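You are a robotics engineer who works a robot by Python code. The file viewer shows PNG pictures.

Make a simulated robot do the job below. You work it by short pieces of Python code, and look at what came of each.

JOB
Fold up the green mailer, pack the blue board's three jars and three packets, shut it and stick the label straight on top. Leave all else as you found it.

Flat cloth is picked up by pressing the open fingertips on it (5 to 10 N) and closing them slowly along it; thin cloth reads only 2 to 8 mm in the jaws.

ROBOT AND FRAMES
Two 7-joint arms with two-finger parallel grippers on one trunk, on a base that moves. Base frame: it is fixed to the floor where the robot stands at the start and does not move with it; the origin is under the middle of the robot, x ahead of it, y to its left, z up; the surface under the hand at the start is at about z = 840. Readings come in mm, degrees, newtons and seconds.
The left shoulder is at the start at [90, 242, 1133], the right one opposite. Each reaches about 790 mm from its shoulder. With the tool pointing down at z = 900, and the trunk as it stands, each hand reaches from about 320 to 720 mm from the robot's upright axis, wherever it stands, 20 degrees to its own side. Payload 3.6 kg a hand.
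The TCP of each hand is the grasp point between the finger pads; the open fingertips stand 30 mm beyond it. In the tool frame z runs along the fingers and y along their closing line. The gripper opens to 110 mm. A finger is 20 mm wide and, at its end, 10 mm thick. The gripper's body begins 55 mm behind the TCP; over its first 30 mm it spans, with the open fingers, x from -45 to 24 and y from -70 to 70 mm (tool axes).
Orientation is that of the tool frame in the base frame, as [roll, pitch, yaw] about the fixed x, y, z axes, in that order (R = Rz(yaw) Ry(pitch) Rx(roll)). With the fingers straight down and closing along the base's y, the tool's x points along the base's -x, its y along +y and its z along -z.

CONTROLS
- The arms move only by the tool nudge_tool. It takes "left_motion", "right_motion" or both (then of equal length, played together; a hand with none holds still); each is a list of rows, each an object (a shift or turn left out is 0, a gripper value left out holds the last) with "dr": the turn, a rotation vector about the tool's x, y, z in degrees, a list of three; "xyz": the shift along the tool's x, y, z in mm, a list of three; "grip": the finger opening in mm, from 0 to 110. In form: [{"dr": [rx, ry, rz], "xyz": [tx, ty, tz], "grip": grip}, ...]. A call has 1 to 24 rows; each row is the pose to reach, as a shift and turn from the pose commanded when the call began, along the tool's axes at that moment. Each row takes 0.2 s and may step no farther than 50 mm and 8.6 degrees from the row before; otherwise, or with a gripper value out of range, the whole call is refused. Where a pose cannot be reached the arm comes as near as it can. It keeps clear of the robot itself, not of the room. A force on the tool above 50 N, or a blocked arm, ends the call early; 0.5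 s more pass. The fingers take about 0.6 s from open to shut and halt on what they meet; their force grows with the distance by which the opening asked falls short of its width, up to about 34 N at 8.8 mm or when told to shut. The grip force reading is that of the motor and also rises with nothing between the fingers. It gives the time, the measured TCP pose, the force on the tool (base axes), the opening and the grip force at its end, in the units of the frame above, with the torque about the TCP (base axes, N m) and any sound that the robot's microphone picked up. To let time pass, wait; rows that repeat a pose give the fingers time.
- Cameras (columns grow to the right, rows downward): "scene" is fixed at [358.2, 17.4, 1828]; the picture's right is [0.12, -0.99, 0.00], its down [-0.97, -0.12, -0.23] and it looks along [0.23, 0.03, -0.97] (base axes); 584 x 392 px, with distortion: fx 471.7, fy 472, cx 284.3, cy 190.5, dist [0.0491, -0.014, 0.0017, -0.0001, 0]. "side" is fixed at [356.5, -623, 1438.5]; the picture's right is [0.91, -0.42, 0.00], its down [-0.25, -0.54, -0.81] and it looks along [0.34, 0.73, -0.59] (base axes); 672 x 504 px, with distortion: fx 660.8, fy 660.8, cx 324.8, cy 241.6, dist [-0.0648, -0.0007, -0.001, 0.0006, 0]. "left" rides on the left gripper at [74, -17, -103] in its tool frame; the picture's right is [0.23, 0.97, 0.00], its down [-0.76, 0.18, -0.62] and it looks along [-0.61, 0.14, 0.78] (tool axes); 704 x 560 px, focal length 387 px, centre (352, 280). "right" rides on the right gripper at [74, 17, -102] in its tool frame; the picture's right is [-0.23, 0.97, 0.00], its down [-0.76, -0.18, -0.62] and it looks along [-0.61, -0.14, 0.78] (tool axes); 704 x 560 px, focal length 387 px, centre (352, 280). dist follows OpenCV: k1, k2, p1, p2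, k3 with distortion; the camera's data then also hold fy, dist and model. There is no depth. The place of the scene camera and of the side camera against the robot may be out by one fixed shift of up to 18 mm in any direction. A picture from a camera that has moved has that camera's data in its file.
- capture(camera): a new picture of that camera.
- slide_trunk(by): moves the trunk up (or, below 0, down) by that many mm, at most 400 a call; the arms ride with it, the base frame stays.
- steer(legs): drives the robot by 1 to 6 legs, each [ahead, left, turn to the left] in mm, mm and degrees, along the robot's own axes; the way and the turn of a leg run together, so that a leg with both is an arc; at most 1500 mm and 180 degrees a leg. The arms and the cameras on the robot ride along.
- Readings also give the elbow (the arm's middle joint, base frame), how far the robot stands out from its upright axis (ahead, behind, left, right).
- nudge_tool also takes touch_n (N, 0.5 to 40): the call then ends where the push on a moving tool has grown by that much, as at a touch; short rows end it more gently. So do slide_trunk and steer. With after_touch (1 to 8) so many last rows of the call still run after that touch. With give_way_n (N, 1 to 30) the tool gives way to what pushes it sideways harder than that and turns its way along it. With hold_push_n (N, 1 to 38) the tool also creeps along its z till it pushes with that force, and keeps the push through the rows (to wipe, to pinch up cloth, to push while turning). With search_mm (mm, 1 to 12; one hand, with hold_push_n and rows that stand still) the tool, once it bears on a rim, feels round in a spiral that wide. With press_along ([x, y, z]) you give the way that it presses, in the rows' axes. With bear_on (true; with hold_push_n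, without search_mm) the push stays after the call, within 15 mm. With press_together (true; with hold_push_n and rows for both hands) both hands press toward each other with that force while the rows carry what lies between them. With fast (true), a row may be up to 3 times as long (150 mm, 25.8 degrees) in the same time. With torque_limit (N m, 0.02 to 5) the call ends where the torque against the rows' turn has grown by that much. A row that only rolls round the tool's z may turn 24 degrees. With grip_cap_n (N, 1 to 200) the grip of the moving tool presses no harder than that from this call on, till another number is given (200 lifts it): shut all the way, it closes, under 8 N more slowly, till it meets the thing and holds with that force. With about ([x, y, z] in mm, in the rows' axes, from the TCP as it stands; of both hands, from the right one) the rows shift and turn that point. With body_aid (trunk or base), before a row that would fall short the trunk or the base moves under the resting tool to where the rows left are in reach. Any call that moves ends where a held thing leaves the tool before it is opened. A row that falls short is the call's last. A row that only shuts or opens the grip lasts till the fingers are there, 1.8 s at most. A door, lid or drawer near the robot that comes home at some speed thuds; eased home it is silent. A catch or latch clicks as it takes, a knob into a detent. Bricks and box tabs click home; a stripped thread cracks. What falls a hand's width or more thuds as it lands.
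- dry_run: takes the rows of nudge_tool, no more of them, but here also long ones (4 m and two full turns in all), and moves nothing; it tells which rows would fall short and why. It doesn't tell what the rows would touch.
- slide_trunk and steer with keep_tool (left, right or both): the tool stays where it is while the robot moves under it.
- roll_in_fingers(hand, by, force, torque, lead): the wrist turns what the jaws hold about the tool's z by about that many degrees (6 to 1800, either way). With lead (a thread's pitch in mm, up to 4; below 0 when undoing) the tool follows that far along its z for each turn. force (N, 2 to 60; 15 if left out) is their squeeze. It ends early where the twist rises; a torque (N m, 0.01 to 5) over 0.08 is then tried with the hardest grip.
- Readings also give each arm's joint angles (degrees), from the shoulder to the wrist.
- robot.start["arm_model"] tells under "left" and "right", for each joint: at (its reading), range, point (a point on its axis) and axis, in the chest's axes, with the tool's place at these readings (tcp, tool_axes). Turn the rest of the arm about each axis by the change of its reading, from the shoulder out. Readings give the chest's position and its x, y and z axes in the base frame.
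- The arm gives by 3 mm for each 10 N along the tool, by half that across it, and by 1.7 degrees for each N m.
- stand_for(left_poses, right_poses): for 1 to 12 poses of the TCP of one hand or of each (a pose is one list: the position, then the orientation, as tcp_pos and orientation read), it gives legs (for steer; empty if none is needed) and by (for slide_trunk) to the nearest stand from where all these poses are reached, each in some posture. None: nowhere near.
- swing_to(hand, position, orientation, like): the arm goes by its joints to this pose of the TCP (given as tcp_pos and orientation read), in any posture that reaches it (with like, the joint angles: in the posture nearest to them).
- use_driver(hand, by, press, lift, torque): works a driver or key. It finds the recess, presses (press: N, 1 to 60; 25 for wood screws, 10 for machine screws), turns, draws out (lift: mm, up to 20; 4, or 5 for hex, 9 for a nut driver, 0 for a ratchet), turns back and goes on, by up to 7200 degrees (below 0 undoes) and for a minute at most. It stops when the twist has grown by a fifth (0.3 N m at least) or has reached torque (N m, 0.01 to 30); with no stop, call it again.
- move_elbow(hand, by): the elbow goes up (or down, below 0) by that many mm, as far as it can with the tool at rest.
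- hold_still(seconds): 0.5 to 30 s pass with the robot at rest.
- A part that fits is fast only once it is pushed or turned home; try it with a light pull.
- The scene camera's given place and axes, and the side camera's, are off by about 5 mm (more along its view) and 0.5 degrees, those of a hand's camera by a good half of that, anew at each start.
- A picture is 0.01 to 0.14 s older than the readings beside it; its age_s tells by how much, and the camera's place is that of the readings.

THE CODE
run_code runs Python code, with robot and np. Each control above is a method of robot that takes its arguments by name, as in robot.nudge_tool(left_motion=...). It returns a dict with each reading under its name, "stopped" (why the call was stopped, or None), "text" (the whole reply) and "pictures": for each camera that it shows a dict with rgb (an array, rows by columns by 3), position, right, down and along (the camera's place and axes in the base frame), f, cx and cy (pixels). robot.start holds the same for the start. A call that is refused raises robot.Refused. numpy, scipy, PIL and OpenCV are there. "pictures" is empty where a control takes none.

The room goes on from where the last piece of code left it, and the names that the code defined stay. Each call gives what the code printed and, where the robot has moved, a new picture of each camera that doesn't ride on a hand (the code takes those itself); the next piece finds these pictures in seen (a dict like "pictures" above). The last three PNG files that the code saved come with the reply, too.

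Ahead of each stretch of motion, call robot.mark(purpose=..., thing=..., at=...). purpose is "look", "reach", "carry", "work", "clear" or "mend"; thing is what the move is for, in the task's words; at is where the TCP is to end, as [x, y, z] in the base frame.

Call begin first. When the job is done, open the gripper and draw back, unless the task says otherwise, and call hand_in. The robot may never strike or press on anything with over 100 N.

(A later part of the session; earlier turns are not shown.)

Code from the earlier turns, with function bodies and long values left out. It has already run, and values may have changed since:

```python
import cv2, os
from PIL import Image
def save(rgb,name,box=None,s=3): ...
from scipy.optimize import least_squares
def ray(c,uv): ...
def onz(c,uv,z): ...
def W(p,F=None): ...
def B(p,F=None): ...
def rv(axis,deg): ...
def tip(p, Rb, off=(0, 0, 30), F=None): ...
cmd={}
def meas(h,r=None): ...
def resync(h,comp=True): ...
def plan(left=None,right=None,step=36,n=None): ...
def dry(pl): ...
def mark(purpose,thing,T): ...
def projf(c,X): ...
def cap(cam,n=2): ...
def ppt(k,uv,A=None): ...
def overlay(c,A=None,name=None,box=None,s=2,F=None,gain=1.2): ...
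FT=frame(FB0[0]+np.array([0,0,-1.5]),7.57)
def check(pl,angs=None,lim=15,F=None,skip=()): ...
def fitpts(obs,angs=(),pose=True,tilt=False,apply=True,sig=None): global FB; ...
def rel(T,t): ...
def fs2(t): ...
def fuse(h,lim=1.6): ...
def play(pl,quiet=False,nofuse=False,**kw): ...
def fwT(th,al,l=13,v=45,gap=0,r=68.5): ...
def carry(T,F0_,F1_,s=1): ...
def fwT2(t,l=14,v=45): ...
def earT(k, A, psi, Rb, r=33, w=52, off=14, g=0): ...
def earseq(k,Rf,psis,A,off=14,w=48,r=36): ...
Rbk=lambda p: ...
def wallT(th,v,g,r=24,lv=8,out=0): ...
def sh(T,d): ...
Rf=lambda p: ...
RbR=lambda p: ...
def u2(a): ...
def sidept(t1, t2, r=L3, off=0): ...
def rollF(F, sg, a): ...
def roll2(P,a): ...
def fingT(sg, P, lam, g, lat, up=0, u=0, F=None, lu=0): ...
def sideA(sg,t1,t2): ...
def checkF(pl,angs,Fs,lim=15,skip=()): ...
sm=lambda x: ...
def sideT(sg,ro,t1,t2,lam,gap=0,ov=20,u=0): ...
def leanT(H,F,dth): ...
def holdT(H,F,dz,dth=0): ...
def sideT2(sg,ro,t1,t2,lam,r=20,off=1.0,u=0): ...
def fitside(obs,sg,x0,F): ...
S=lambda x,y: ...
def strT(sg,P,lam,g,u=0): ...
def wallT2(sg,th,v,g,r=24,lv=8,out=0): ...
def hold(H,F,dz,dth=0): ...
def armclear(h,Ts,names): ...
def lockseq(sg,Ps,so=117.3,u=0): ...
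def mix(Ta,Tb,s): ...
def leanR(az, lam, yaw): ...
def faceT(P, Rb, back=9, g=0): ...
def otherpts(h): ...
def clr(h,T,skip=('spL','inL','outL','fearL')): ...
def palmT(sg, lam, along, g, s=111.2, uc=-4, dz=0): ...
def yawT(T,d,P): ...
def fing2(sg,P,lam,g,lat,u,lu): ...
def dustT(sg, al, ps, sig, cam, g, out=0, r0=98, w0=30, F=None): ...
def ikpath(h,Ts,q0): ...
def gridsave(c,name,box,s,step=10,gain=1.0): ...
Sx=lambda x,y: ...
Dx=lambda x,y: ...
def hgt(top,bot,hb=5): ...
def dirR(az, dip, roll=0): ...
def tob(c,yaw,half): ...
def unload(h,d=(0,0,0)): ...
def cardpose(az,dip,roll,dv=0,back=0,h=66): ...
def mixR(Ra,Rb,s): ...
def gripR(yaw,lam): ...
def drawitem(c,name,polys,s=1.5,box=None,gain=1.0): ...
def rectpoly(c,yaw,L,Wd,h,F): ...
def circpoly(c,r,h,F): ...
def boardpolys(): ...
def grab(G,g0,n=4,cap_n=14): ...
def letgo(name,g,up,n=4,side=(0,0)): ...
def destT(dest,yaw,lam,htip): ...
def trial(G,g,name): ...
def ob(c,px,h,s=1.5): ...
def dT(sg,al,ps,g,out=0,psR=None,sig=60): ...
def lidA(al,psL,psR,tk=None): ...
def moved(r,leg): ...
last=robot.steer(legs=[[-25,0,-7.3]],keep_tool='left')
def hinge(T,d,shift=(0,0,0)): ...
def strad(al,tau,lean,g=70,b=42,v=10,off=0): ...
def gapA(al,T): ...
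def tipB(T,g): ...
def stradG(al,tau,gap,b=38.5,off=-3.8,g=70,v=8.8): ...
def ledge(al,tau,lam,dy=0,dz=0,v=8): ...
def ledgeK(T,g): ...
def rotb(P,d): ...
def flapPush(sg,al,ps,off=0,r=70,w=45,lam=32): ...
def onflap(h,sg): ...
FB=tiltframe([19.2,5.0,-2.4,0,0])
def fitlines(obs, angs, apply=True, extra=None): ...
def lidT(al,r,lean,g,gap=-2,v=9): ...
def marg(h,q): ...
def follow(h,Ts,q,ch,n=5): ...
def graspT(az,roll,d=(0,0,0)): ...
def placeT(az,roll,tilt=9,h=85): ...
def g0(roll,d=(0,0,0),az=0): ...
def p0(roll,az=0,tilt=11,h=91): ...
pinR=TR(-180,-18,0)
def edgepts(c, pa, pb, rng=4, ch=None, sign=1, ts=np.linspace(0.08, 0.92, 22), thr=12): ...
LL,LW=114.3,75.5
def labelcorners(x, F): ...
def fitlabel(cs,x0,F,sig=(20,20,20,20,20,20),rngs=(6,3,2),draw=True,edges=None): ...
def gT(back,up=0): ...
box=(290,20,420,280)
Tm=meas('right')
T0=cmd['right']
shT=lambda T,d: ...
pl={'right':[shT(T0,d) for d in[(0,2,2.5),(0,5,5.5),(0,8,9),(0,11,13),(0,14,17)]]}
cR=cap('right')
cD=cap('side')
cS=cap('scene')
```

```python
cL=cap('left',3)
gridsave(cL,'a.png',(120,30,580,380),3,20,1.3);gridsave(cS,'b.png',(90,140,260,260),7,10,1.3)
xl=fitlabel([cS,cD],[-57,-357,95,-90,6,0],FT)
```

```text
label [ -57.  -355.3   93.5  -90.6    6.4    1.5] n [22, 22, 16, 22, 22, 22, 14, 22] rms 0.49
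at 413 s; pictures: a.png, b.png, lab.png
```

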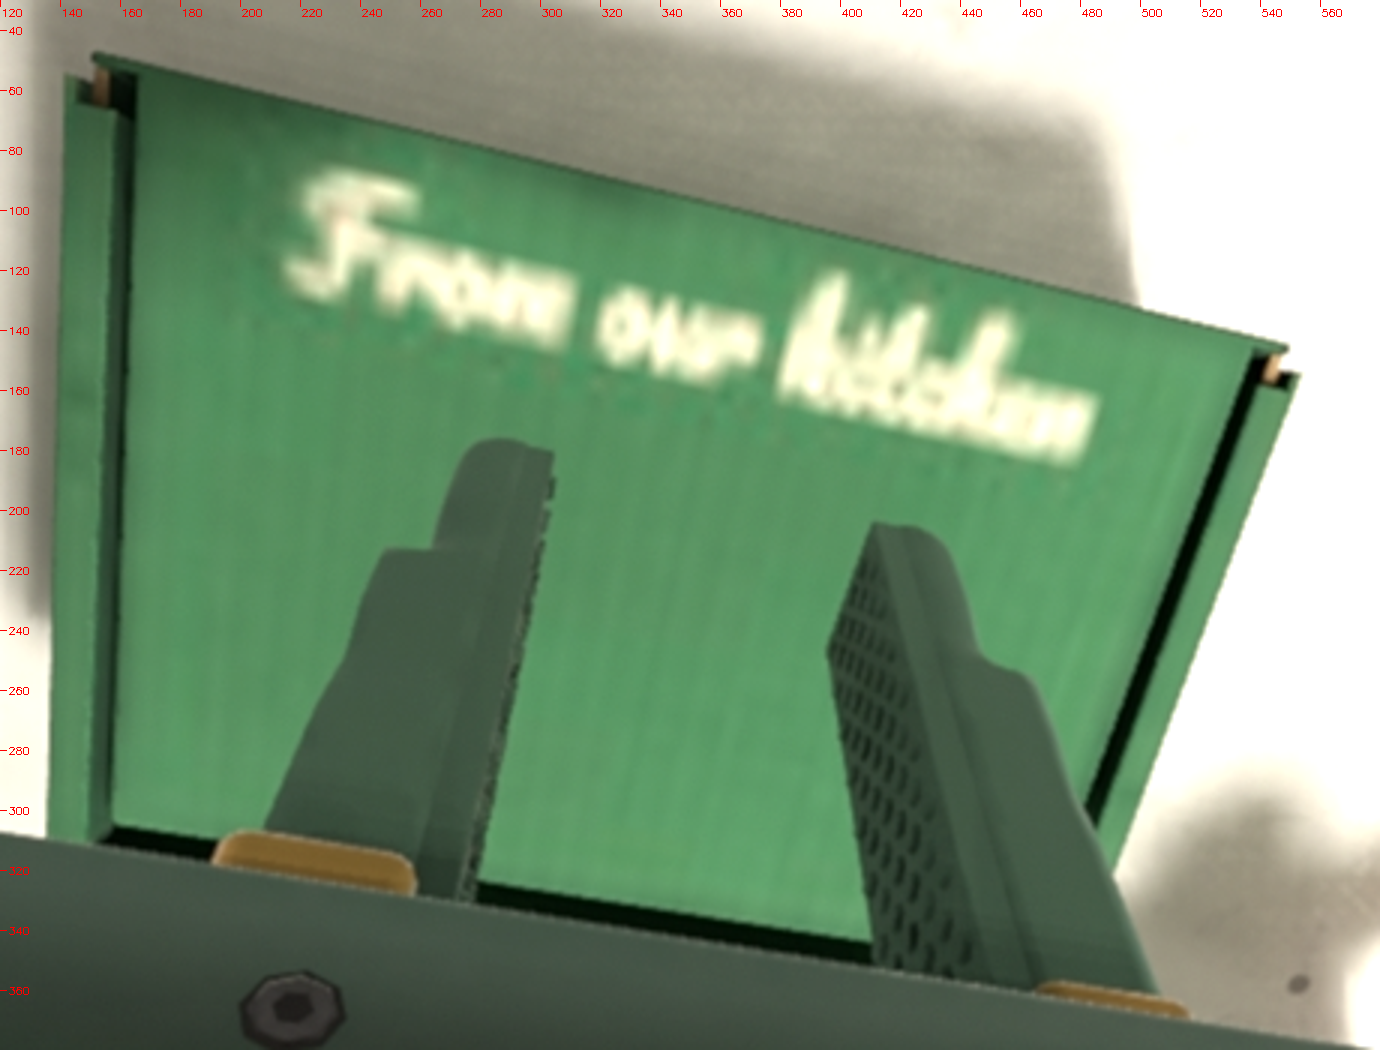

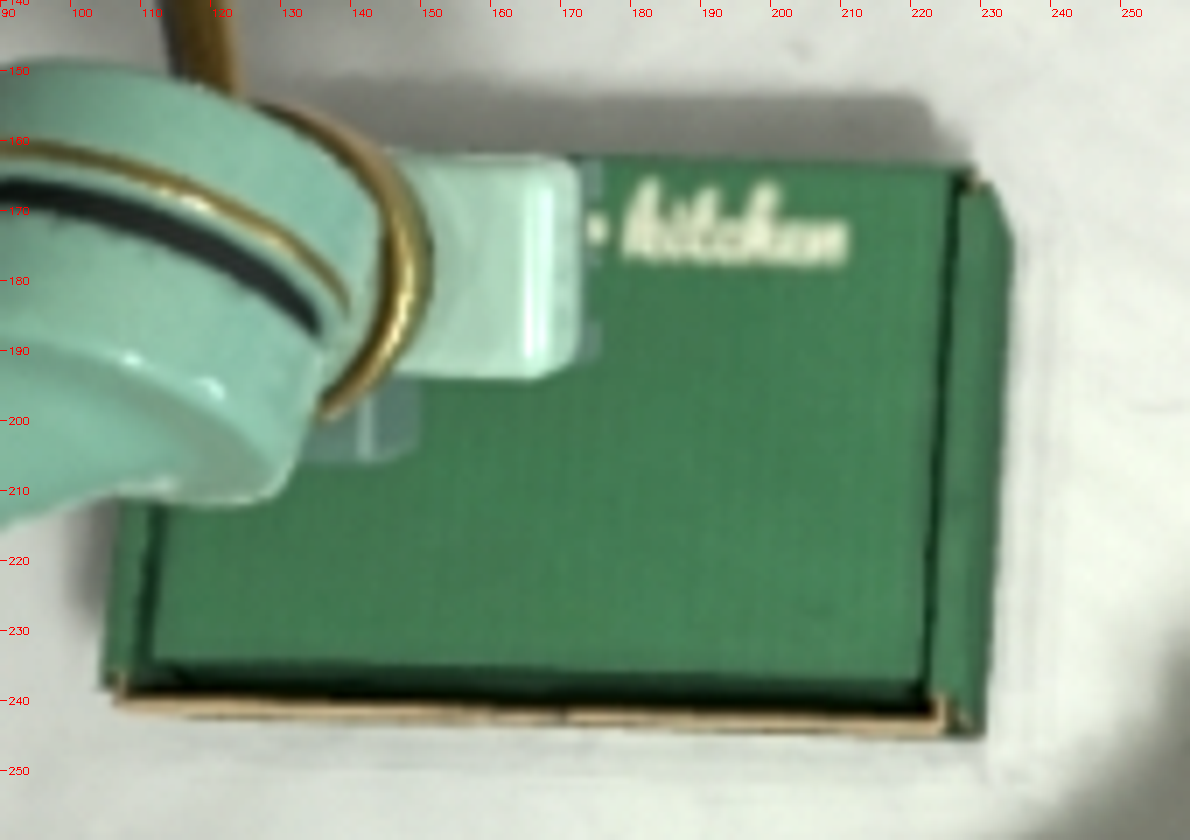

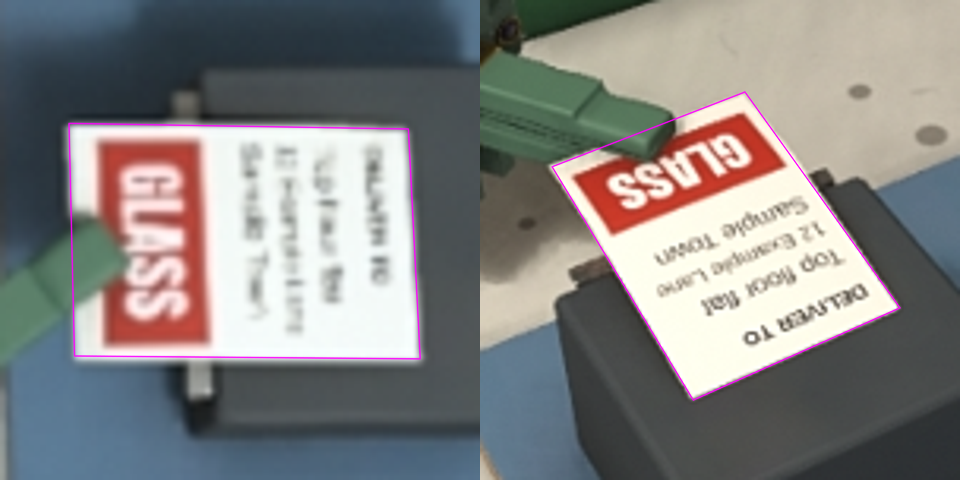

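```python
FBold=FB
obsB=[(cL,'back',(142.5,113),(151,48.5)),(cL,'back',(142.5,-113),(549.3,145.7)),(cL,'lid',(288,104.5),(157.8,305)),
(cD,'base',(-74,-115),(165,267)),(cD,'base',(74,-115),(260.3,237)),(cD,'lid',(288,104.5),(121,159.3)),(cD,'lid',(288,-104.5),(159,222)),(cD,'back',(142.5,-113),(259.5,196.7)),(cD,'back',(142.5,113),(203,134.8)),(cD,'front',(-142,113),(111,158.5)),(cD,'front',(-142,-113),(154,228.3)),
(cS,'back',(142.5,-113),(229,163.7)),(cS,'lid',(288,104.5),(111.7,234.2)),(cS,'lid',(288,-104.5),(221.7,237)),(cS,'front',(-142,113),(106.5,240.5)),(cS,'front',(-142,-113),(224,243.7))]
fitpts(obsB,angs=('lid','back','front'),apply=False,sig=5)
fitpts([o for o in obsB if o[0] is not cL],angs=('lid','back','front'),apply=False,sig=5)
fitpts([o for o in obsB if o[0] is cL],angs=(),apply=False)
fitpts(obsB,angs=('lid','back','front'),sig=5)
print(ppt('lid',(142,0)),ppt('lid',(287.5,0)))
def carT(p,az,tilt=0,F=None): return (*tip(p,rv([0,0,1],az-35)@rv([0,1,0],tilt)@dirR(35,0,90),F=F or FB),0)
wr=[carT((-60,-300,128),-55,0,FT),carT((-45,-250,146),-38,0,FT),carT((-30,-190,146),-15,0,FT)]
wr2=[carT((-36,-90,140),15),carT((-36,-20,130),35)]
pl=plan(right=wr,step=36);full=plan(right=wr+wr2,step=36)
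check(full,skip=('label',));dry(full)
```

```text
pose [20.9 10.8 -2.7  0.  -0. ] {'lid': 95.1, 'back': 85.3, 'front': 84.5} res [-0.8  0.4 -0.5  0.8 -0.8  0.8  0.6  0.4 -0.5  0.8 -0.3 -0.3  2.3  1.5  0.4  1.   1.   0.6  0.1 -0.2 -0.1  0.4  0.6  0.1 -0.2 -0.7 -1.2 -0.3 -0.6
 -0.2  0.7 -0. ]
pose [20.7 11.1 -2.6  0.  -0. ] {'lid': 94.4, 'back': 85.7, 'front': 84.7} res [ 0.6  0.3 -0.6  0.6 -1.1 -0.6  1.8  1.1 -0.1  0.9  0.3  0.6 -0.1 -0.3 -0.   0.3  0.3  0.3 -0.6 -0.2 -1.4 -0.1 -0.7 -0.1  0.6 -0.2]
pose [19.2 10.5 -2.6  0.  -0. ] {} res [-0.4  0.2 -0.2  0.3  0.7 -0.6]
pose [20.9 10.8 -2.7  0.  -0. ] {'lid': 95.1, 'back': 85.3, 'front': 84.5} res [-0.8  0.4 -0.5  0.8 -0.8  0.8  0.6  0.4 -0.5  0.8 -0.3 -0.3  2.3  1.5  0.4  1.   1.   0.6  0.1 -0.2 -0.1  0.4  0.6  0.1 -0.2 -0.7 -1.2 -0.3 -0.6
 -0.2  0.7 -0. ]
[79.2  0.  69.1] [-66.3   0.   68.1]
CHECK n=17: right/body/front 11@16 {'right': [115, -6, -141, 83, -30, -57, 94]}
DRY: every row is in reach
at 413 s; pictures: scene, side
```

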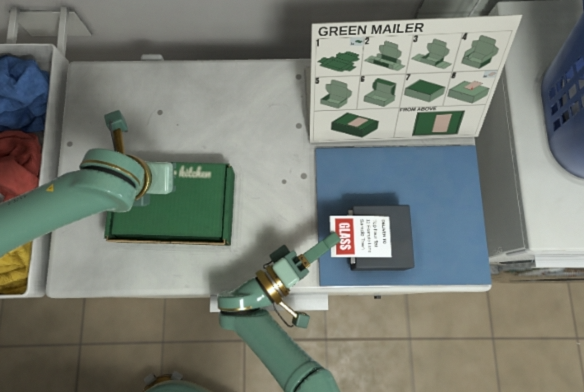

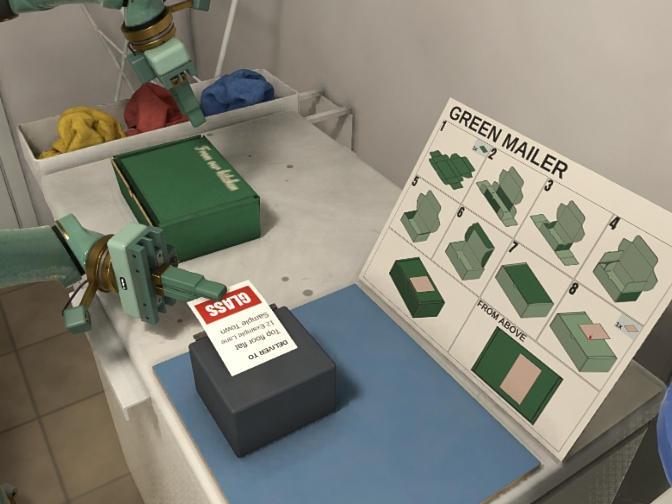

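```python
mark('carry','label',carT((-37,-20,86),35))
play(pl)
cR=cap('right');cD=cap('side');cS=cap('scene')
Tm=meas('right');pt=B(Tm[0]+Tm[1][:,2]*30,FT);print(pt)
save(cR['rgb'],'a.png',(200,0,500,320),3);gridsave(cD,'b.png',(120,140,340,320),5,10,1.1)
```

```text
t 415.3 stopped: None
   left tip [ 30.8   1.4 158.7] z [0.31, -0.0, -0.95] F [ 0.2 -0.   0.9] w 37.8 gf 0.1 q [107, 30, -85, 73, 113, -112, -79] dcmd [-1.2 -0.9  3.3]
   right tip [ -42.  -205.   144.7] z [0.98, -0.21, 0.0] F [ 0.   0.5 -0.1] w 0.0 gf 34.0 q [109, 8, -127, 96, 22, -91, 65] dcmd [-0.6 -2.1 -1.4]
   >> right joints allow a turn about the tool's z of: [220.0, -250.0] | stops so far: 1, the hardest at 76 N
[ -30.7 -192.1  144.7]
at 415 s; pictures: scene, side, a.png, b.png
```

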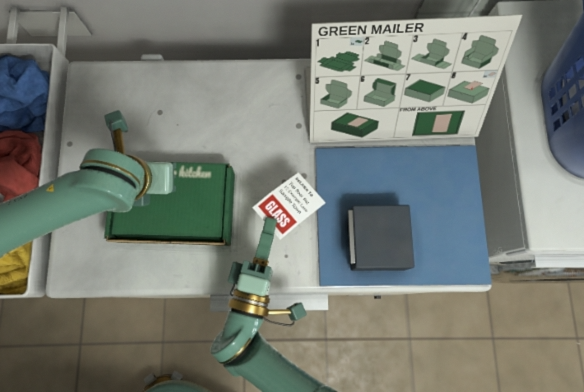

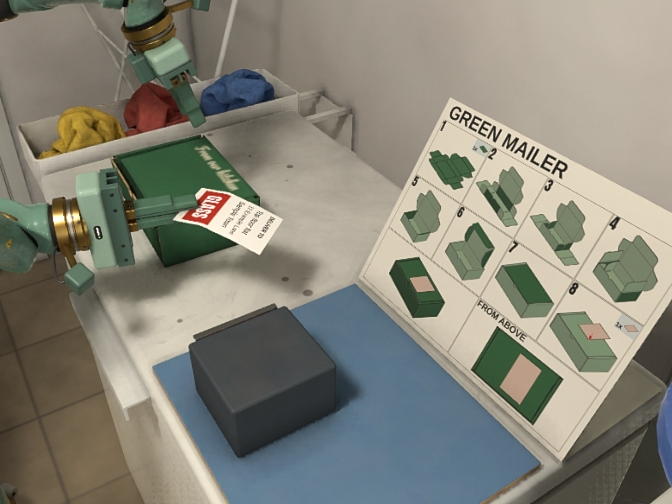

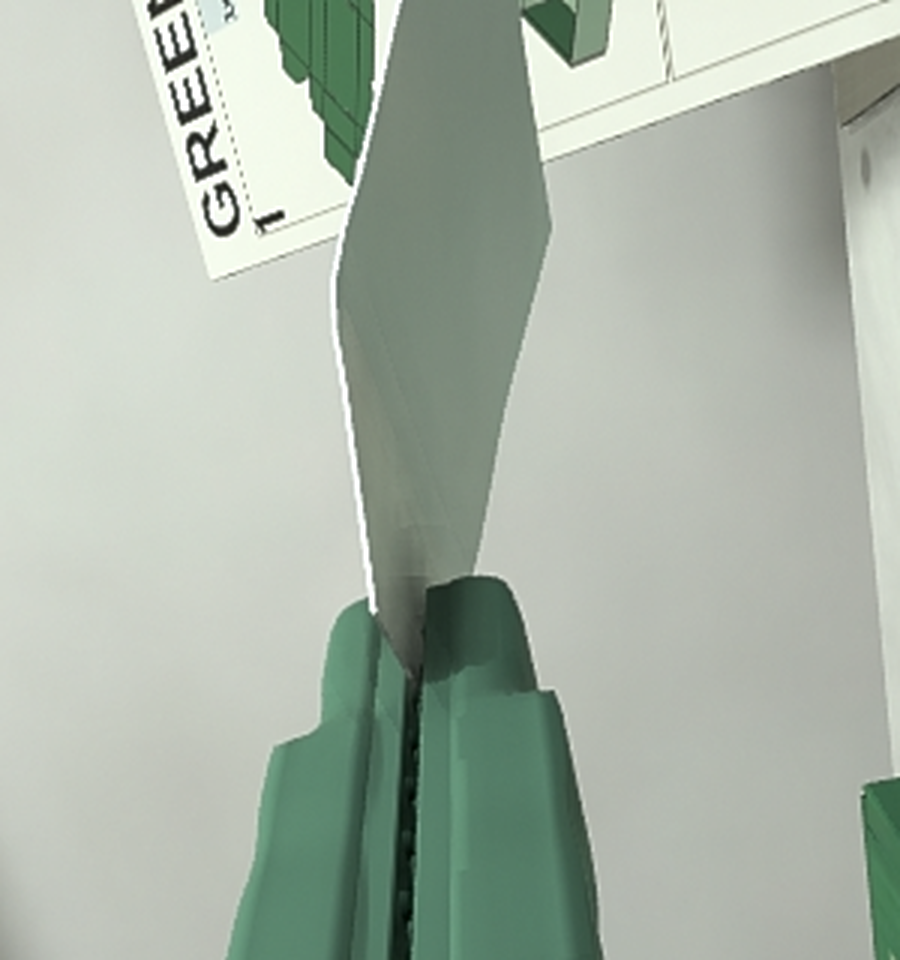

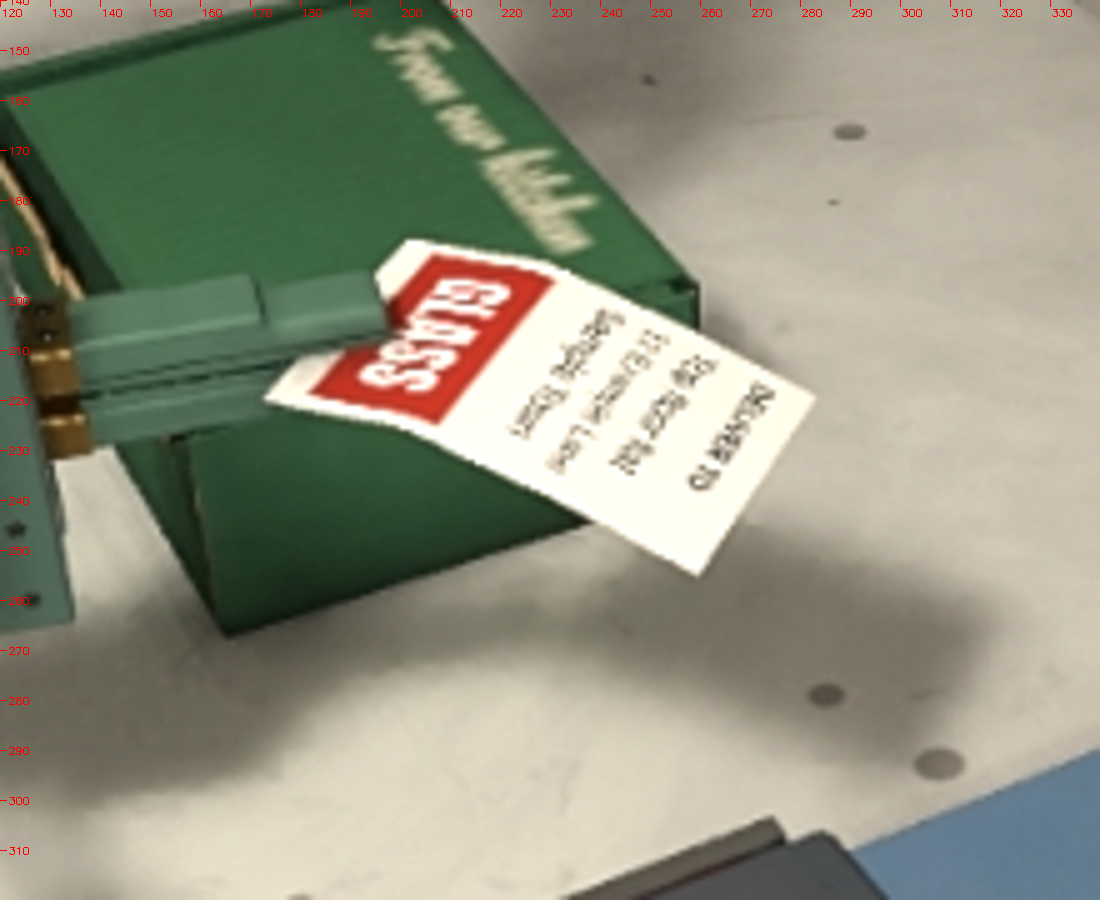

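```python
def lab2(x,F):
    # x: near edge middle u,v,h, yaw, tab pitch, body pitch, roll, tab length
    Rz=rv([0,0,1],x[3])@rv([1,0,0],x[6]);e1=Rz@rv([0,1,0],x[4])@[1,0,0];e2=Rz@rv([0,1,0],x[5])@[1,0,0];w=Rz@np.array([0,LW/2,0]);n=np.array(x[:3]);k=n+e1*x[7];f=k+e2*(LL-x[7])
    return np.array([W(p,F) for p in(f+w,f-w,k-w,n-w,n+w,k+w)])
def fitlab2(cs,x0,F,sig=(20,20,20,20,10,20,3,5),rngs=(7,3,2),edges=None,s=480):
    x0=np.array(x0,float);x=x0.copy()
    for rng in rngs:
        X=lab2(x,F);obs=[]
        for ic,c in enumerate(cs):
            P=projf(c,X);z=np.linalg.norm(X.mean(0)-c['position'])
            for i in range(6):
                if edges and edges[ic] is not None and i not in edges[ic]: continue
                a,b=P[i],P[(i+1)%6];t=b-a;sg=np.sign(np.array([-t[1],t[0]])@((a+b)/2-P.mean(0)))
                E=edgepts(c,a,b,rng*c['f']/z+1.5,sign=sg,ts=np.linspace(.08,.92,10 if i in(2,4) else 20))
                if len(E): obs.append((c,i,np.array([ray(c,e) for e in E]),z,E))
        def f(x):
            X=lab2(x,F);r=[(x-x0)/np.array(sig)]
            for c,i,Rr,z,E in obs:
                n=np.cross(X[i]-c['position'],X[(i+1)%6]-c['position']);e=Rr@n/np.linalg.norm(n)*z/np.hypot(.6,.4*z/c['f']);r.append(.5*np.sign(e)*np.sqrt(np.log1p(e*e)))
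            return np.concatenate(r)
        x=least_squares(f,x).x
    print('label',x.round(1),'n',[len(o[2]) for o in obs],'rms %.2f'%(2*np.sqrt(np.mean(f(x)[8:]**2))),'far',B(lab2(x,F)[:2].mean(0),F).round(1))
    ims=[]
    for c in cs:
        P=projf(c,lab2(x,F));m=P.mean(0);r=np.abs(P-m).max()*1.4;box=tuple(int(v) for v in(m[0]-r,m[1]-r,m[0]+r,m[1]+r))
        im=np.array(Image.fromarray(c['rgb']).crop(box).resize((s,s),Image.BICUBIC));cv2.polylines(im,[np.int32((P-box[:2])*[s/(box[2]-box[0]),s/(box[3]-box[1])]*8)],True,(255,0,255),1,cv2.LINE_AA,3);ims.append(im)
    Image.fromarray(np.hstack(ims)).save('lab.png')
    return x
xl=fitlab2([cS,cD],[-39,-181,147,-50,0,20,0,35],FT)
Tc=cmd['right'];n=W(xl[:3],FT);print('near edge in tool (cmd)',Tc[1].T@(n-Tc[0]),'(meas)',Tm[1].T@(n-Tm[0]),'tool az',np.degrees(np.arctan2(*(FT[1].T@Tm[1][:,2])[1::-1])),np.degrees(np.arctan2(*(FT[1].T@Tc[1][:,2])[1::-1])))
```

```text
label [ -39.8 -181.4  147.   -50.3   -1.4   19.7    1.    38.6] n [20, 20, 10, 11, 10, 20, 20, 20, 10, 12, 10, 20] rms 0.45 far [  30.7 -265.7  122.5]
near edge in tool (cmd) [-6.6 -1.5 18.4] (meas) [-8.  -2.3 18.5] tool az -14.970698133118532 -14.989320880884407
at 415 s; pictures: lab.png
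```

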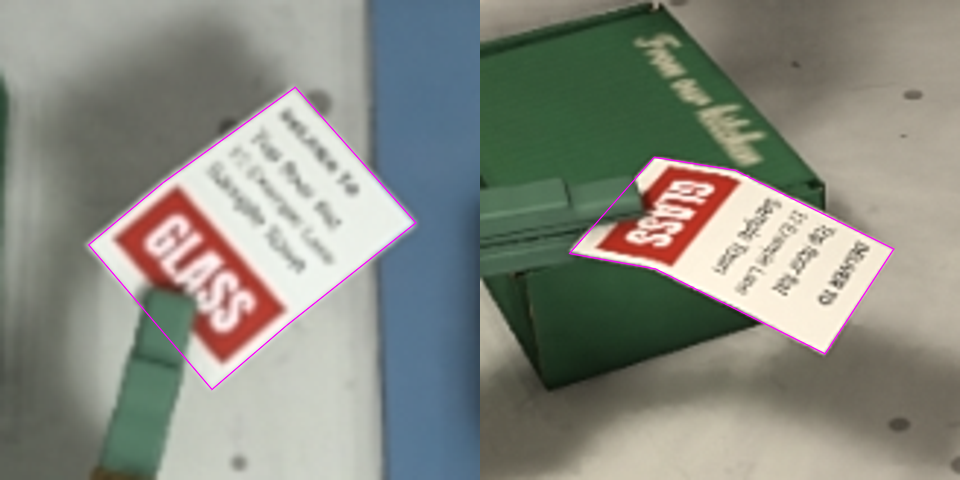

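```python
LT=38.6;NE=np.array([-7.3,0,18.4]);YO=35.3
def layT(far,be,th,yaw=0,g=0):
    Rz=rv([0,0,1],yaw);e2=Rz@rv([0,1,0],be)@[1,0,0];Rt=Rz@rv([0,1,0],th);near=np.array(far,float)-e2*(LL-LT)-Rt[:,0]*LT
    return (*tip(near,Rt@dirR(YO,0,90),off=NE),g)
FAR=np.array([63,-20,70.3])
wr=[carT((-32,-105,136),12),layT(FAR+[0,0,17],23,4)]
pl=plan(right=wr,step=36)
lay=[layT(FAR,23,4),layT(FAR,14,10),layT(FAR,7,17),layT(FAR,3,21)]
for T in lay: print(B(T[0]+T[1][:,2]*30))
check(pl,skip=('label',));check({'right':pl['right'][-1:]+lay},skip=('label',));dry({'right':pl['right']+lay})
pins=[(*tip((u,-20,70),pinR),38) for u in(44,44)]
check({'right':lay[-1:]*2,'left':pins},skip=('label',),lim=30)
```

```text
[-31.5 -19.3 101.6]
[-35.  -19.3  92.9]
[-36.  -19.3  86.8]
[-35.9 -19.3  83.2]
CHECK n=10: right/body/front 10@9 {'right': [111, -3, -135, 81, -35, -47, 89]}
CHECK n=5: right/body/front 9@1; right/f+/front 11@4; right/f+/lid 1@4; right/f+/tuck 6@4; right/f-/lid 14@4 {'right': [117, -7, -142, 81, -36, -34, 103]}
DRY: every row is in reach
CHECK n=2: left/f+/back 25@0; left/f+/lid -1@0; left/f-/back 25@0; left/f-/lid -1@0; right/f+/front 11@0; right/f+/lid 1@0; right/f+/tuck 6@0; right/f-/lid 14@0; right/f-/tuck 26@0; right/body/front 19@0; hands 40@0 {'right': [103, 4, -118, 81, -25, -19, 59], 'left': [98, 26, -86, 68, 102, -101, -84]}
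at 415 s; pictures: scene, side
```

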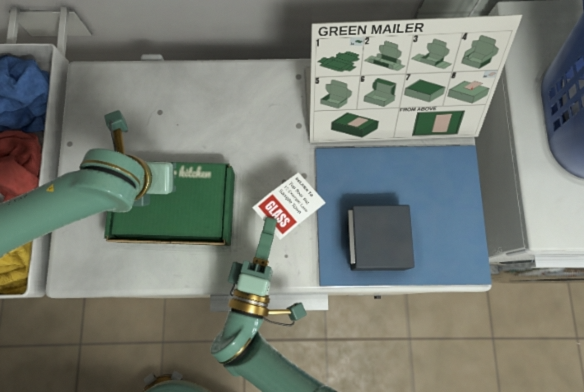

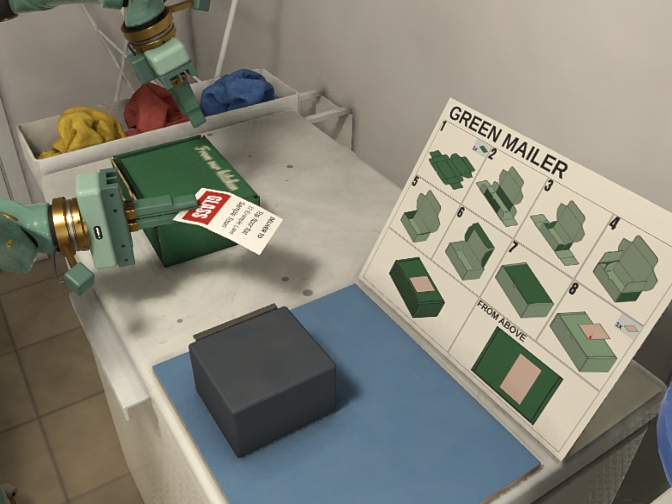

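```python
mark('carry','label',lay[-1])
play(pl)
cR=cap('right');cD=cap('side');cS=cap('scene');cL=cap('left',3)
x0=[-45,-20,119,0,4,24,0,38.6]
xl=fitlab2([cS,cD,cL],x0,FB,sig=(20,20,20,20,10,20,3,1),edges=[None,None,(0,1,5)])
overlay(cL,name='a.png',box=(120,30,580,380),s=2.5,gain=1.1)
overlay(cR,name='b.png',s=1.5,gain=1.2)
```

```text
t 417.8 stopped: None
   left tip [ 30.7   1.4 158.8] z [0.31, -0.0, -0.95] F [-0.3  0.   0.3] w 37.8 gf 0.2 q [107, 30, -85, 73, 113, -112, -79] dcmd [-1.3 -1.   3.4]
   right tip [-32.5 -20.  118.4] z [0.81, 0.58, -0.06] F [ 0.7 -0.5 -0.6] w 0.0 gf 33.6 q [105, 3, -125, 82, -38, -40, 77] dcmd [-1.  -0.8 -0.1]
   >> right joints allow a turn about the tool's z of: [290.0, -270.0] | stops so far: 1, the hardest at 76 N
label [-46.3 -19.  120.6  -0.4   2.6  23.5   0.1  38.6] n [15, 20, 10, 13, 10, 3, 20, 20, 10, 10, 10, 20, 20, 14, 20] rms 0.57 far [ 61.7 -19.6  88.7]
at 418 s; pictures: scene, side, lab.png, a.png, b.png
```

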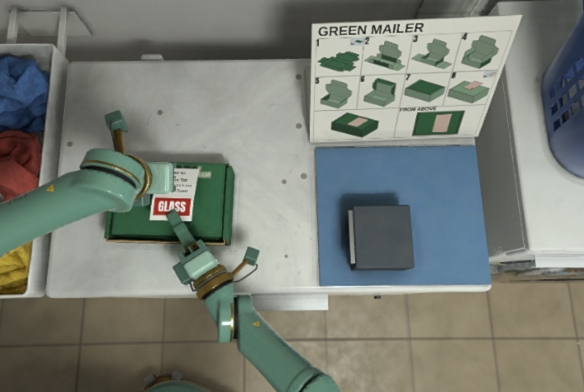

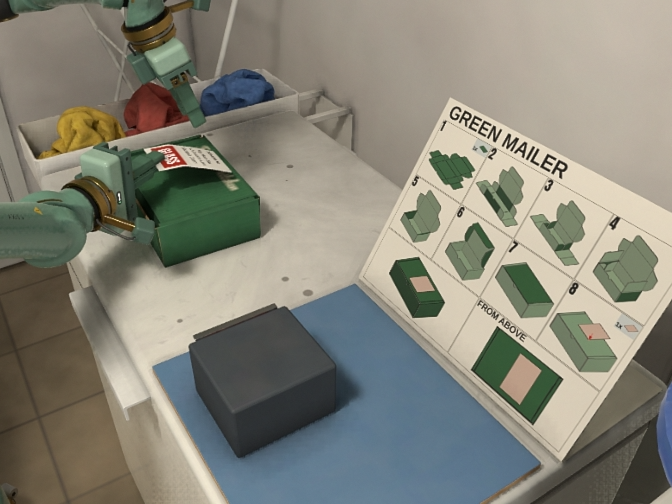

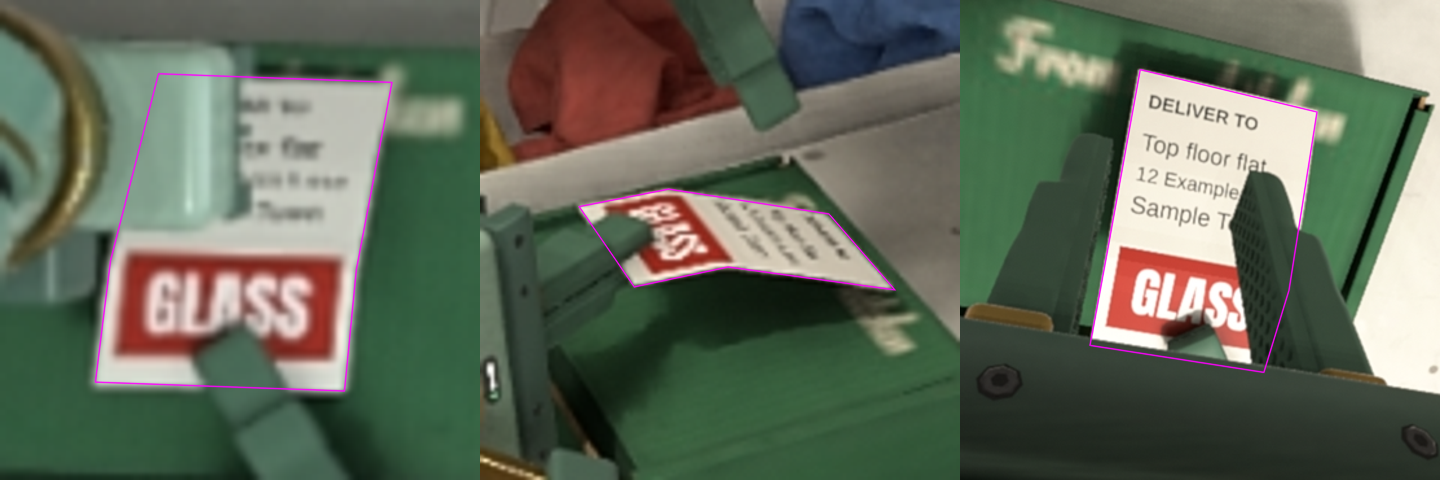

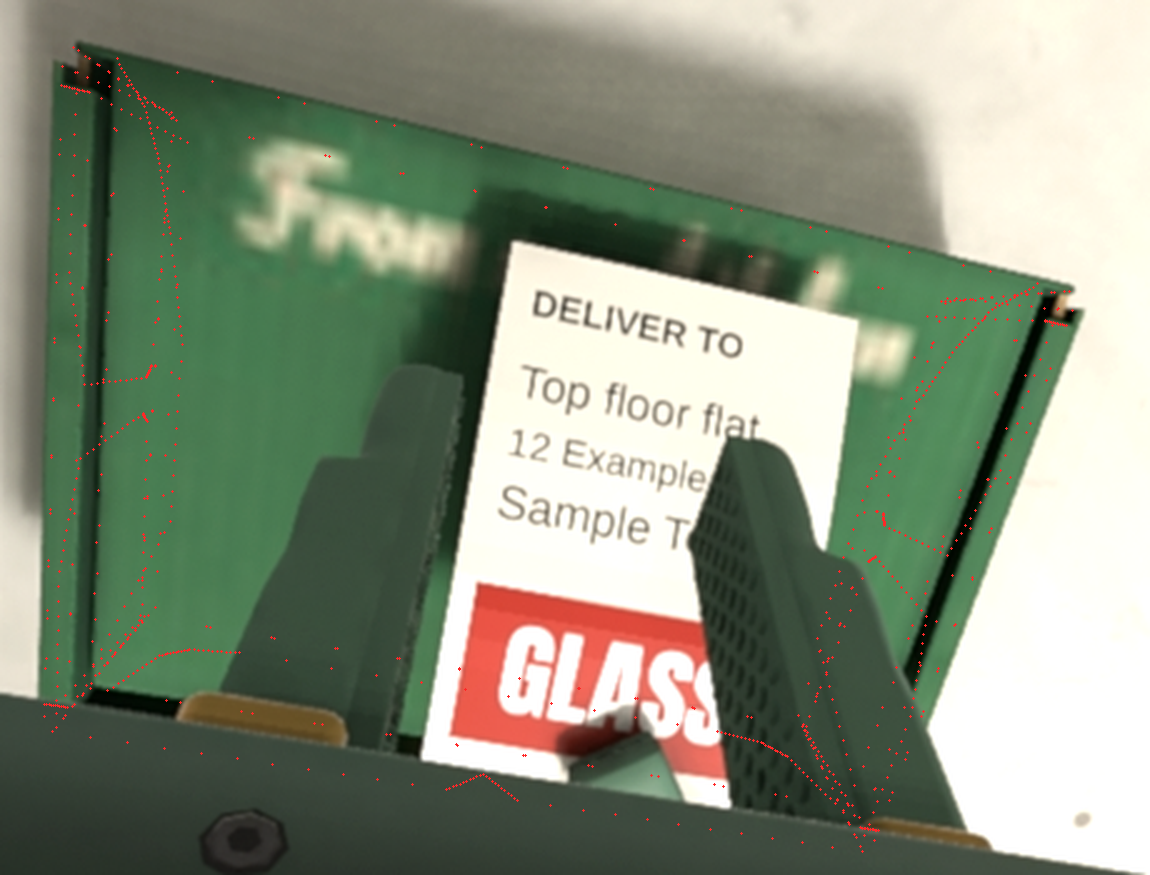

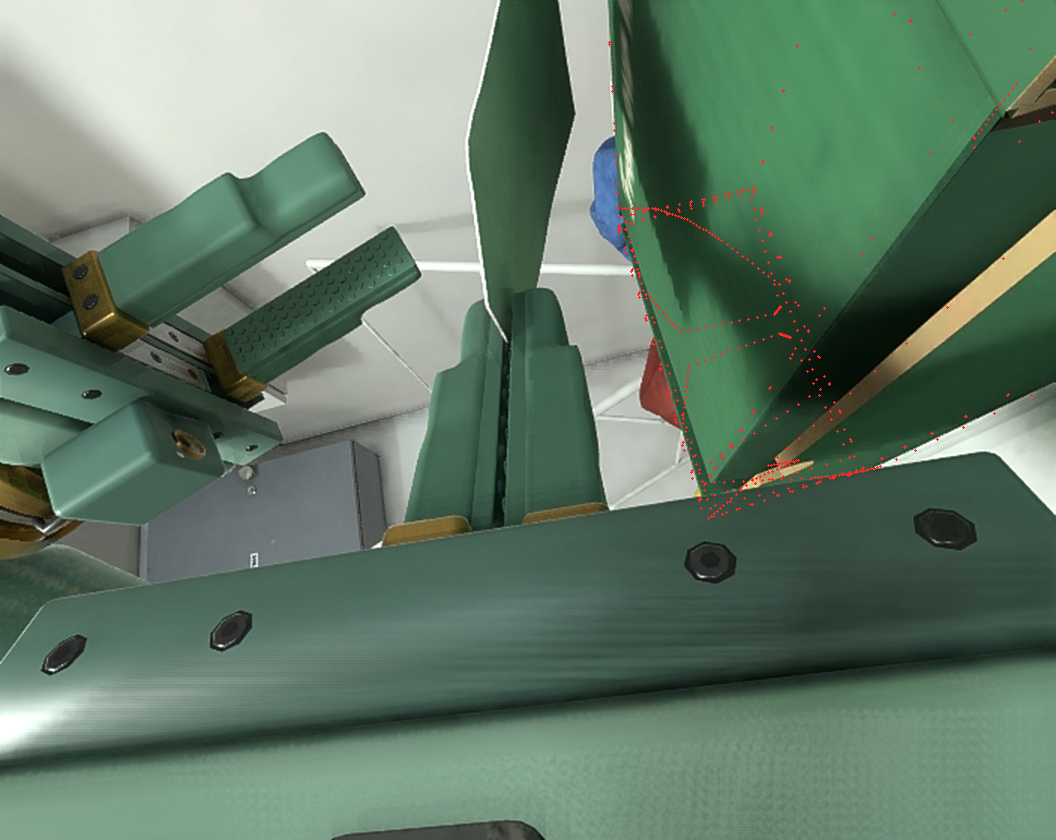

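```python
def edgedir(c,Pa,Pb,h,sign,rng=5,ch=None):
    p=projf(c,np.array([W(Pa),W(Pb)]));E=edgepts(c,p[0],p[1],rng,sign=sign,ch=ch,ts=np.linspace(.05,.95,40));Q=np.array([B(onz(c,e,FB[0][2]+h)) for e in E]);ax=0 if abs(Pa[0]-Pb[0])>abs(Pa[1]-Pb[1]) else 1
    k=np.polyfit(Q[:,ax],Q[:,1-ax],1);r=Q[:,1-ax]-np.polyval(k,Q[:,ax]);m=np.abs(r)<2*r.std()+.1;k=np.polyfit(Q[m,ax],Q[m,1-ax],1)
    return round(float(np.degrees(np.arctan(k[0]))*(1 if ax==0 else -1)),2),round(float(Q[m,1-ax].mean()),1),int(m.sum())
print('back edge',edgedir(cL,(81,100,70),(81,-100,70),70,1,ch=0),'label far',edgedir(cL,(61.7,17,88.7),(61.7,-57,88.7),88.7,-1))
yc=0.4;FAR=np.array([63.5,-20.3,69.8])
lay=[layT(FAR+[0,0,6],23.5,4,yc),layT(FAR,22,4.5,yc),layT(FAR,14,10,yc),layT(FAR,7,17,yc),layT(FAR,3,21,yc)]
fuse('left')
wl=[(*tip((42,-14,135),pinR),38),(*tip((44,-20,100),pinR),38)]
pl=plan(left=wl,right=lay,step=17);check(pl,skip=('label',))
```

```text
back edge (0.05, 80.5, 40) label far (-0.09, 62.2, 40)
CHECK n=9: right/body/front 8@1; right/f+/front 10@8; right/f+/lid 1@8; right/f+/tuck 6@8; right/f-/lid 13@8 {'left': [101, 26, -85, 68, 105, -105, -83], 'right': [109, 1, -128, 80, -35, -24, 81]}
at 418 s; pictures: none, as the robot has not moved
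```

```python
yc=0.25
lay=[layT(FAR+[0,0,6],23.5,4,yc),layT(FAR,22,4.5,yc),layT(FAR,14,10,yc),layT(FAR,7,17,yc),layT(FAR,3,21,yc)]
pl=plan(left=wl,right=lay,step=17)
play(pl)
cR=cap('right');cD=cap('side');cS=cap('scene');cL=cap('left',3)
xl=fitlab2([cD,cL],[-48,-20,88,0,21,3,0,38.6],FB,sig=(5,5,5,3,5,5,2,1),edges=[None,(0,1,5)])
save(cL['rgb'],'a.png',(0,0,704,400),1.8)
save(cR['rgb'],'b.png',(200,0,560,340),3)
```

```text
t 419.8 stopped: None
   left tip [ 46.  -18.9  98.5] z [0.31, 0.0, -0.95] F [-0.2  0.3  0.5] w 37.8 gf 0.0 q [101, 26, -84, 67, 105, -105, -83] dcmd [ 2.1  1.  -1.5]
   right tip [-36.8 -18.9  81.7] z [0.76, 0.58, -0.29] F [-0.7  0.4  0.1] w 0.0 gf 34.2 q [108, 1, -128, 81, -34, -25, 80] dcmd [-1.4  1.1 -1. ]
   >> left joints allow a turn about the tool's z of: [90.0, -260.0] | right joints allow a turn about the tool's z of: [260.0, -280.0] | stops so far: 1, the hardest at 76 N
label [-48.  -18.5  87.9   0.4  20.4   3.4   0.6  38.6] n [18, 20, 10, 10, 10, 19, 20, 10, 9] rms 0.56 far [ 63.7 -17.6  69.9]
at 420 s; pictures: scene, side, lab.png, a.png, b.png
```

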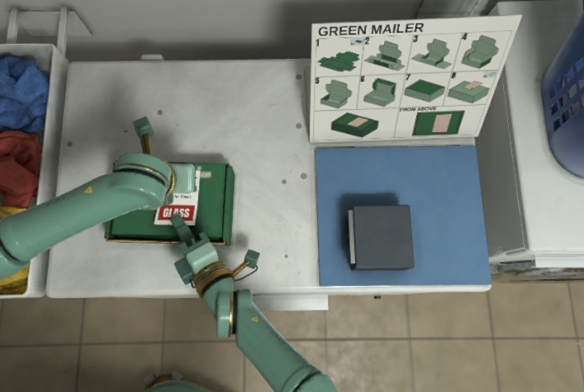

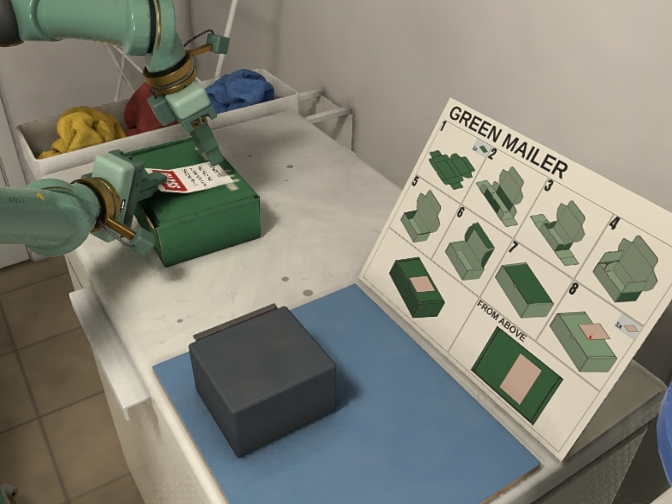

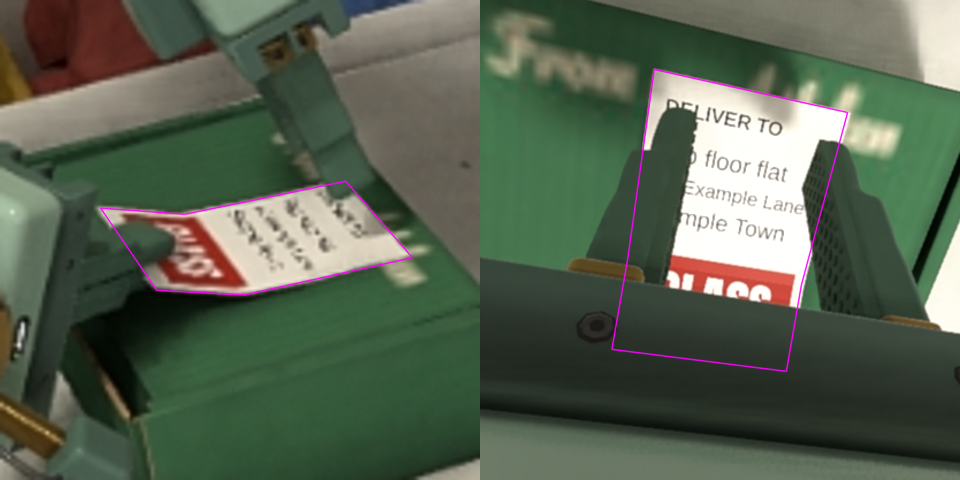

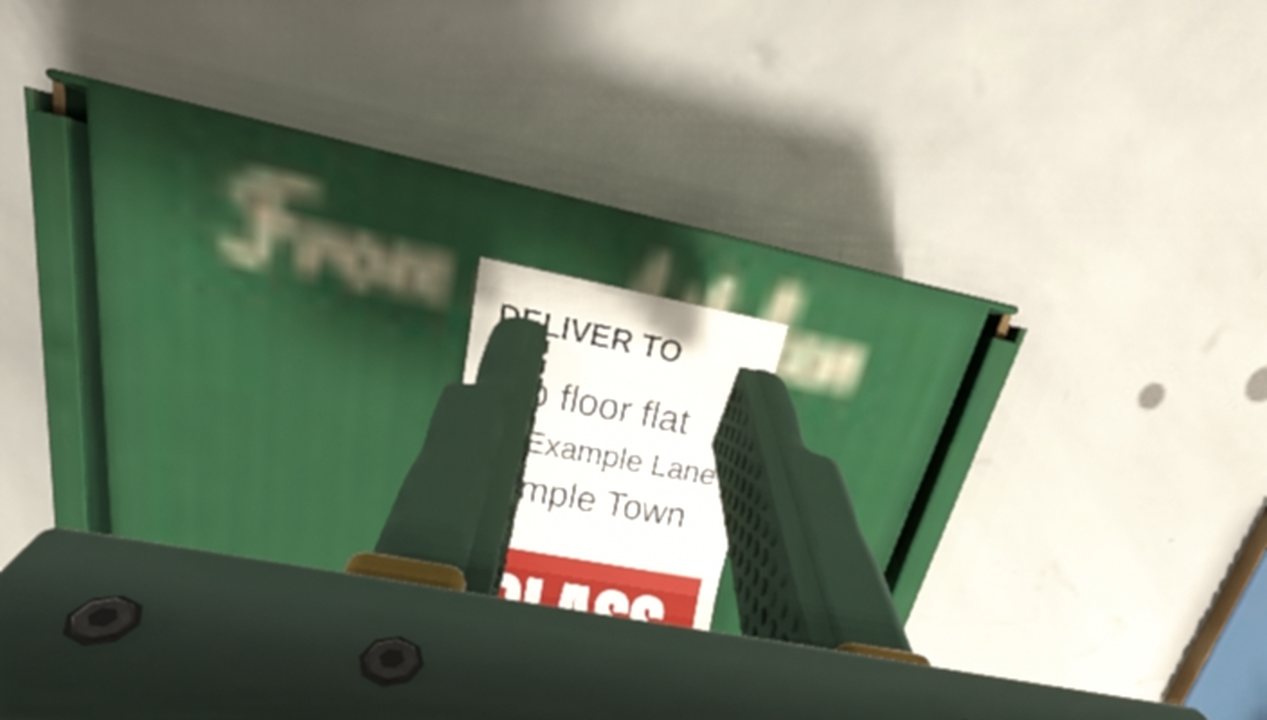

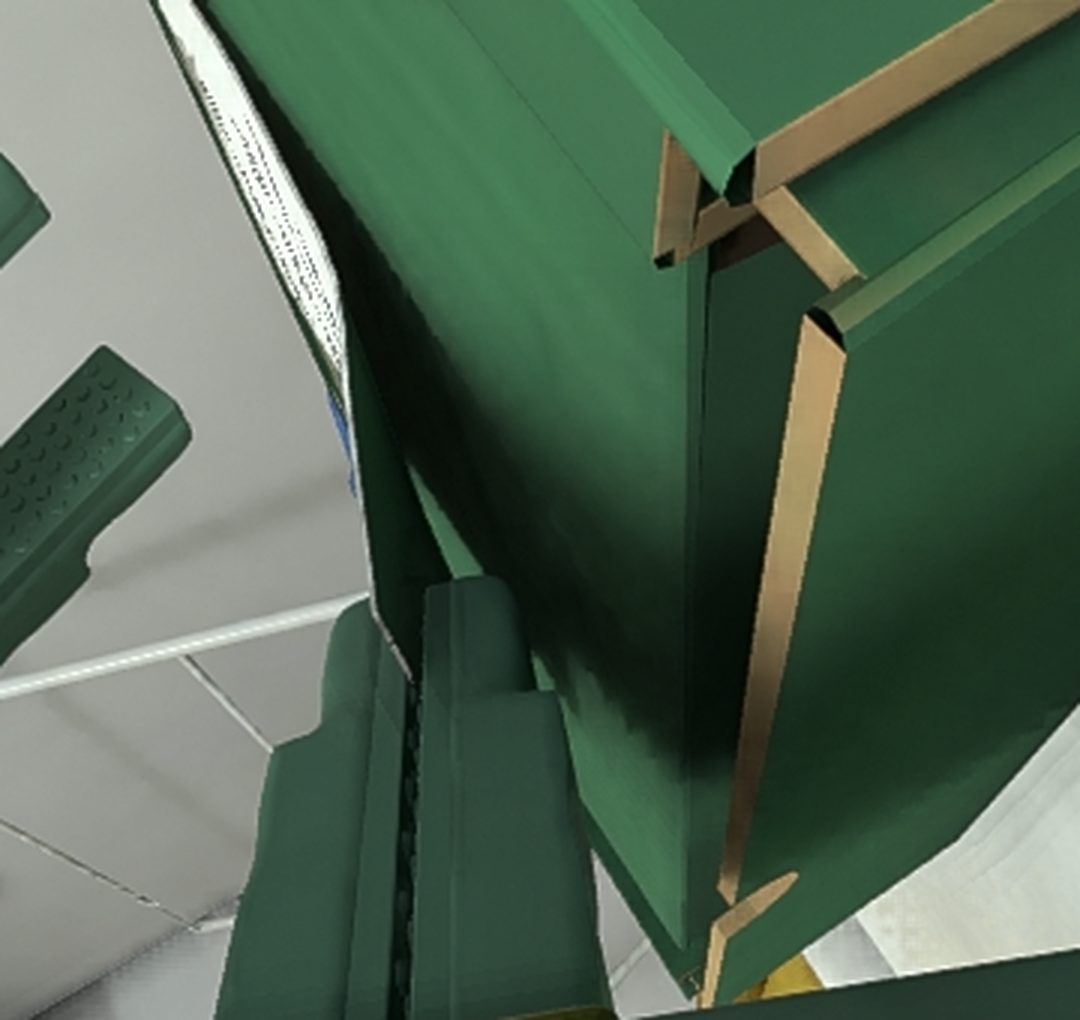

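```python
T1=layT(FAR,0.6,27.5,yc);print(B(T1[0]+T1[1][:,2]*30))
wl=[(*tip((47,-18.5,82),pinR),38)]
pl=plan(left=wl,right=[T1],n=2);check(pl,skip=('label',),lim=20)
mark('work','lay the label flat on the lid',T1)
play(pl,nofuse=True)
cR=cap('right');cD=cap('side');cS=cap('scene');cL=cap('left',3)
xl=fitlab2([cD,cL],[-47,-19,88,0,27,1,0,38.6],FB,sig=(5,5,5,3,5,5,2,1),edges=[None,(0,1,5)])
save(cR['rgb'],'b.png',(200,0,560,340),3)
```

```text
[-34.3 -20.   82.1]
CHECK n=2: left/f+/lid 9@1; left/f-/lid 9@1; right/f+/front 12@0; right/f+/lid -0@1; right/f+/tuck 7@0; right/f-/lid 12@1; right/body/front 19@0; hands 34@1 {'left': [99, 26, -85, 67, 103, -103, -84], 'right': [111, 0, -128, 79, -34, -16, 82]}
t 420.7 stopped: None
   left tip [ 48.6 -16.9  81.9] z [0.31, 0.0, -0.95] F [-0.4  0.6  0.3] w 37.8 gf 0.1 q [99, 26, -84, 66, 102, -103, -85] dcmd [ 1.7  1.5 -0.1]
   right tip [-36.  -20.3  82.4] z [0.72, 0.58, -0.37] F [-0.4  0.5 -0.7] w 0.0 gf 34.2 q [110, 0, -127, 79, -34, -16, 81] dcmd [-1.7 -0.4  0.2]
   >> left joints allow a turn about the tool's z of: [90.0, -260.0] | right joints allow a turn about the tool's z of: [260.0, -290.0] | stops so far: 1, the hardest at 76 N
label [-45.3 -18.2  88.9  -0.2  25.8   0.4   0.6  38.4] n [14, 20, 10, 10, 10, 17, 20, 8, 7] rms 0.62 far [ 65.2 -18.4  71.7]
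at 421 s; pictures: scene, side, lab.png, b.png
```

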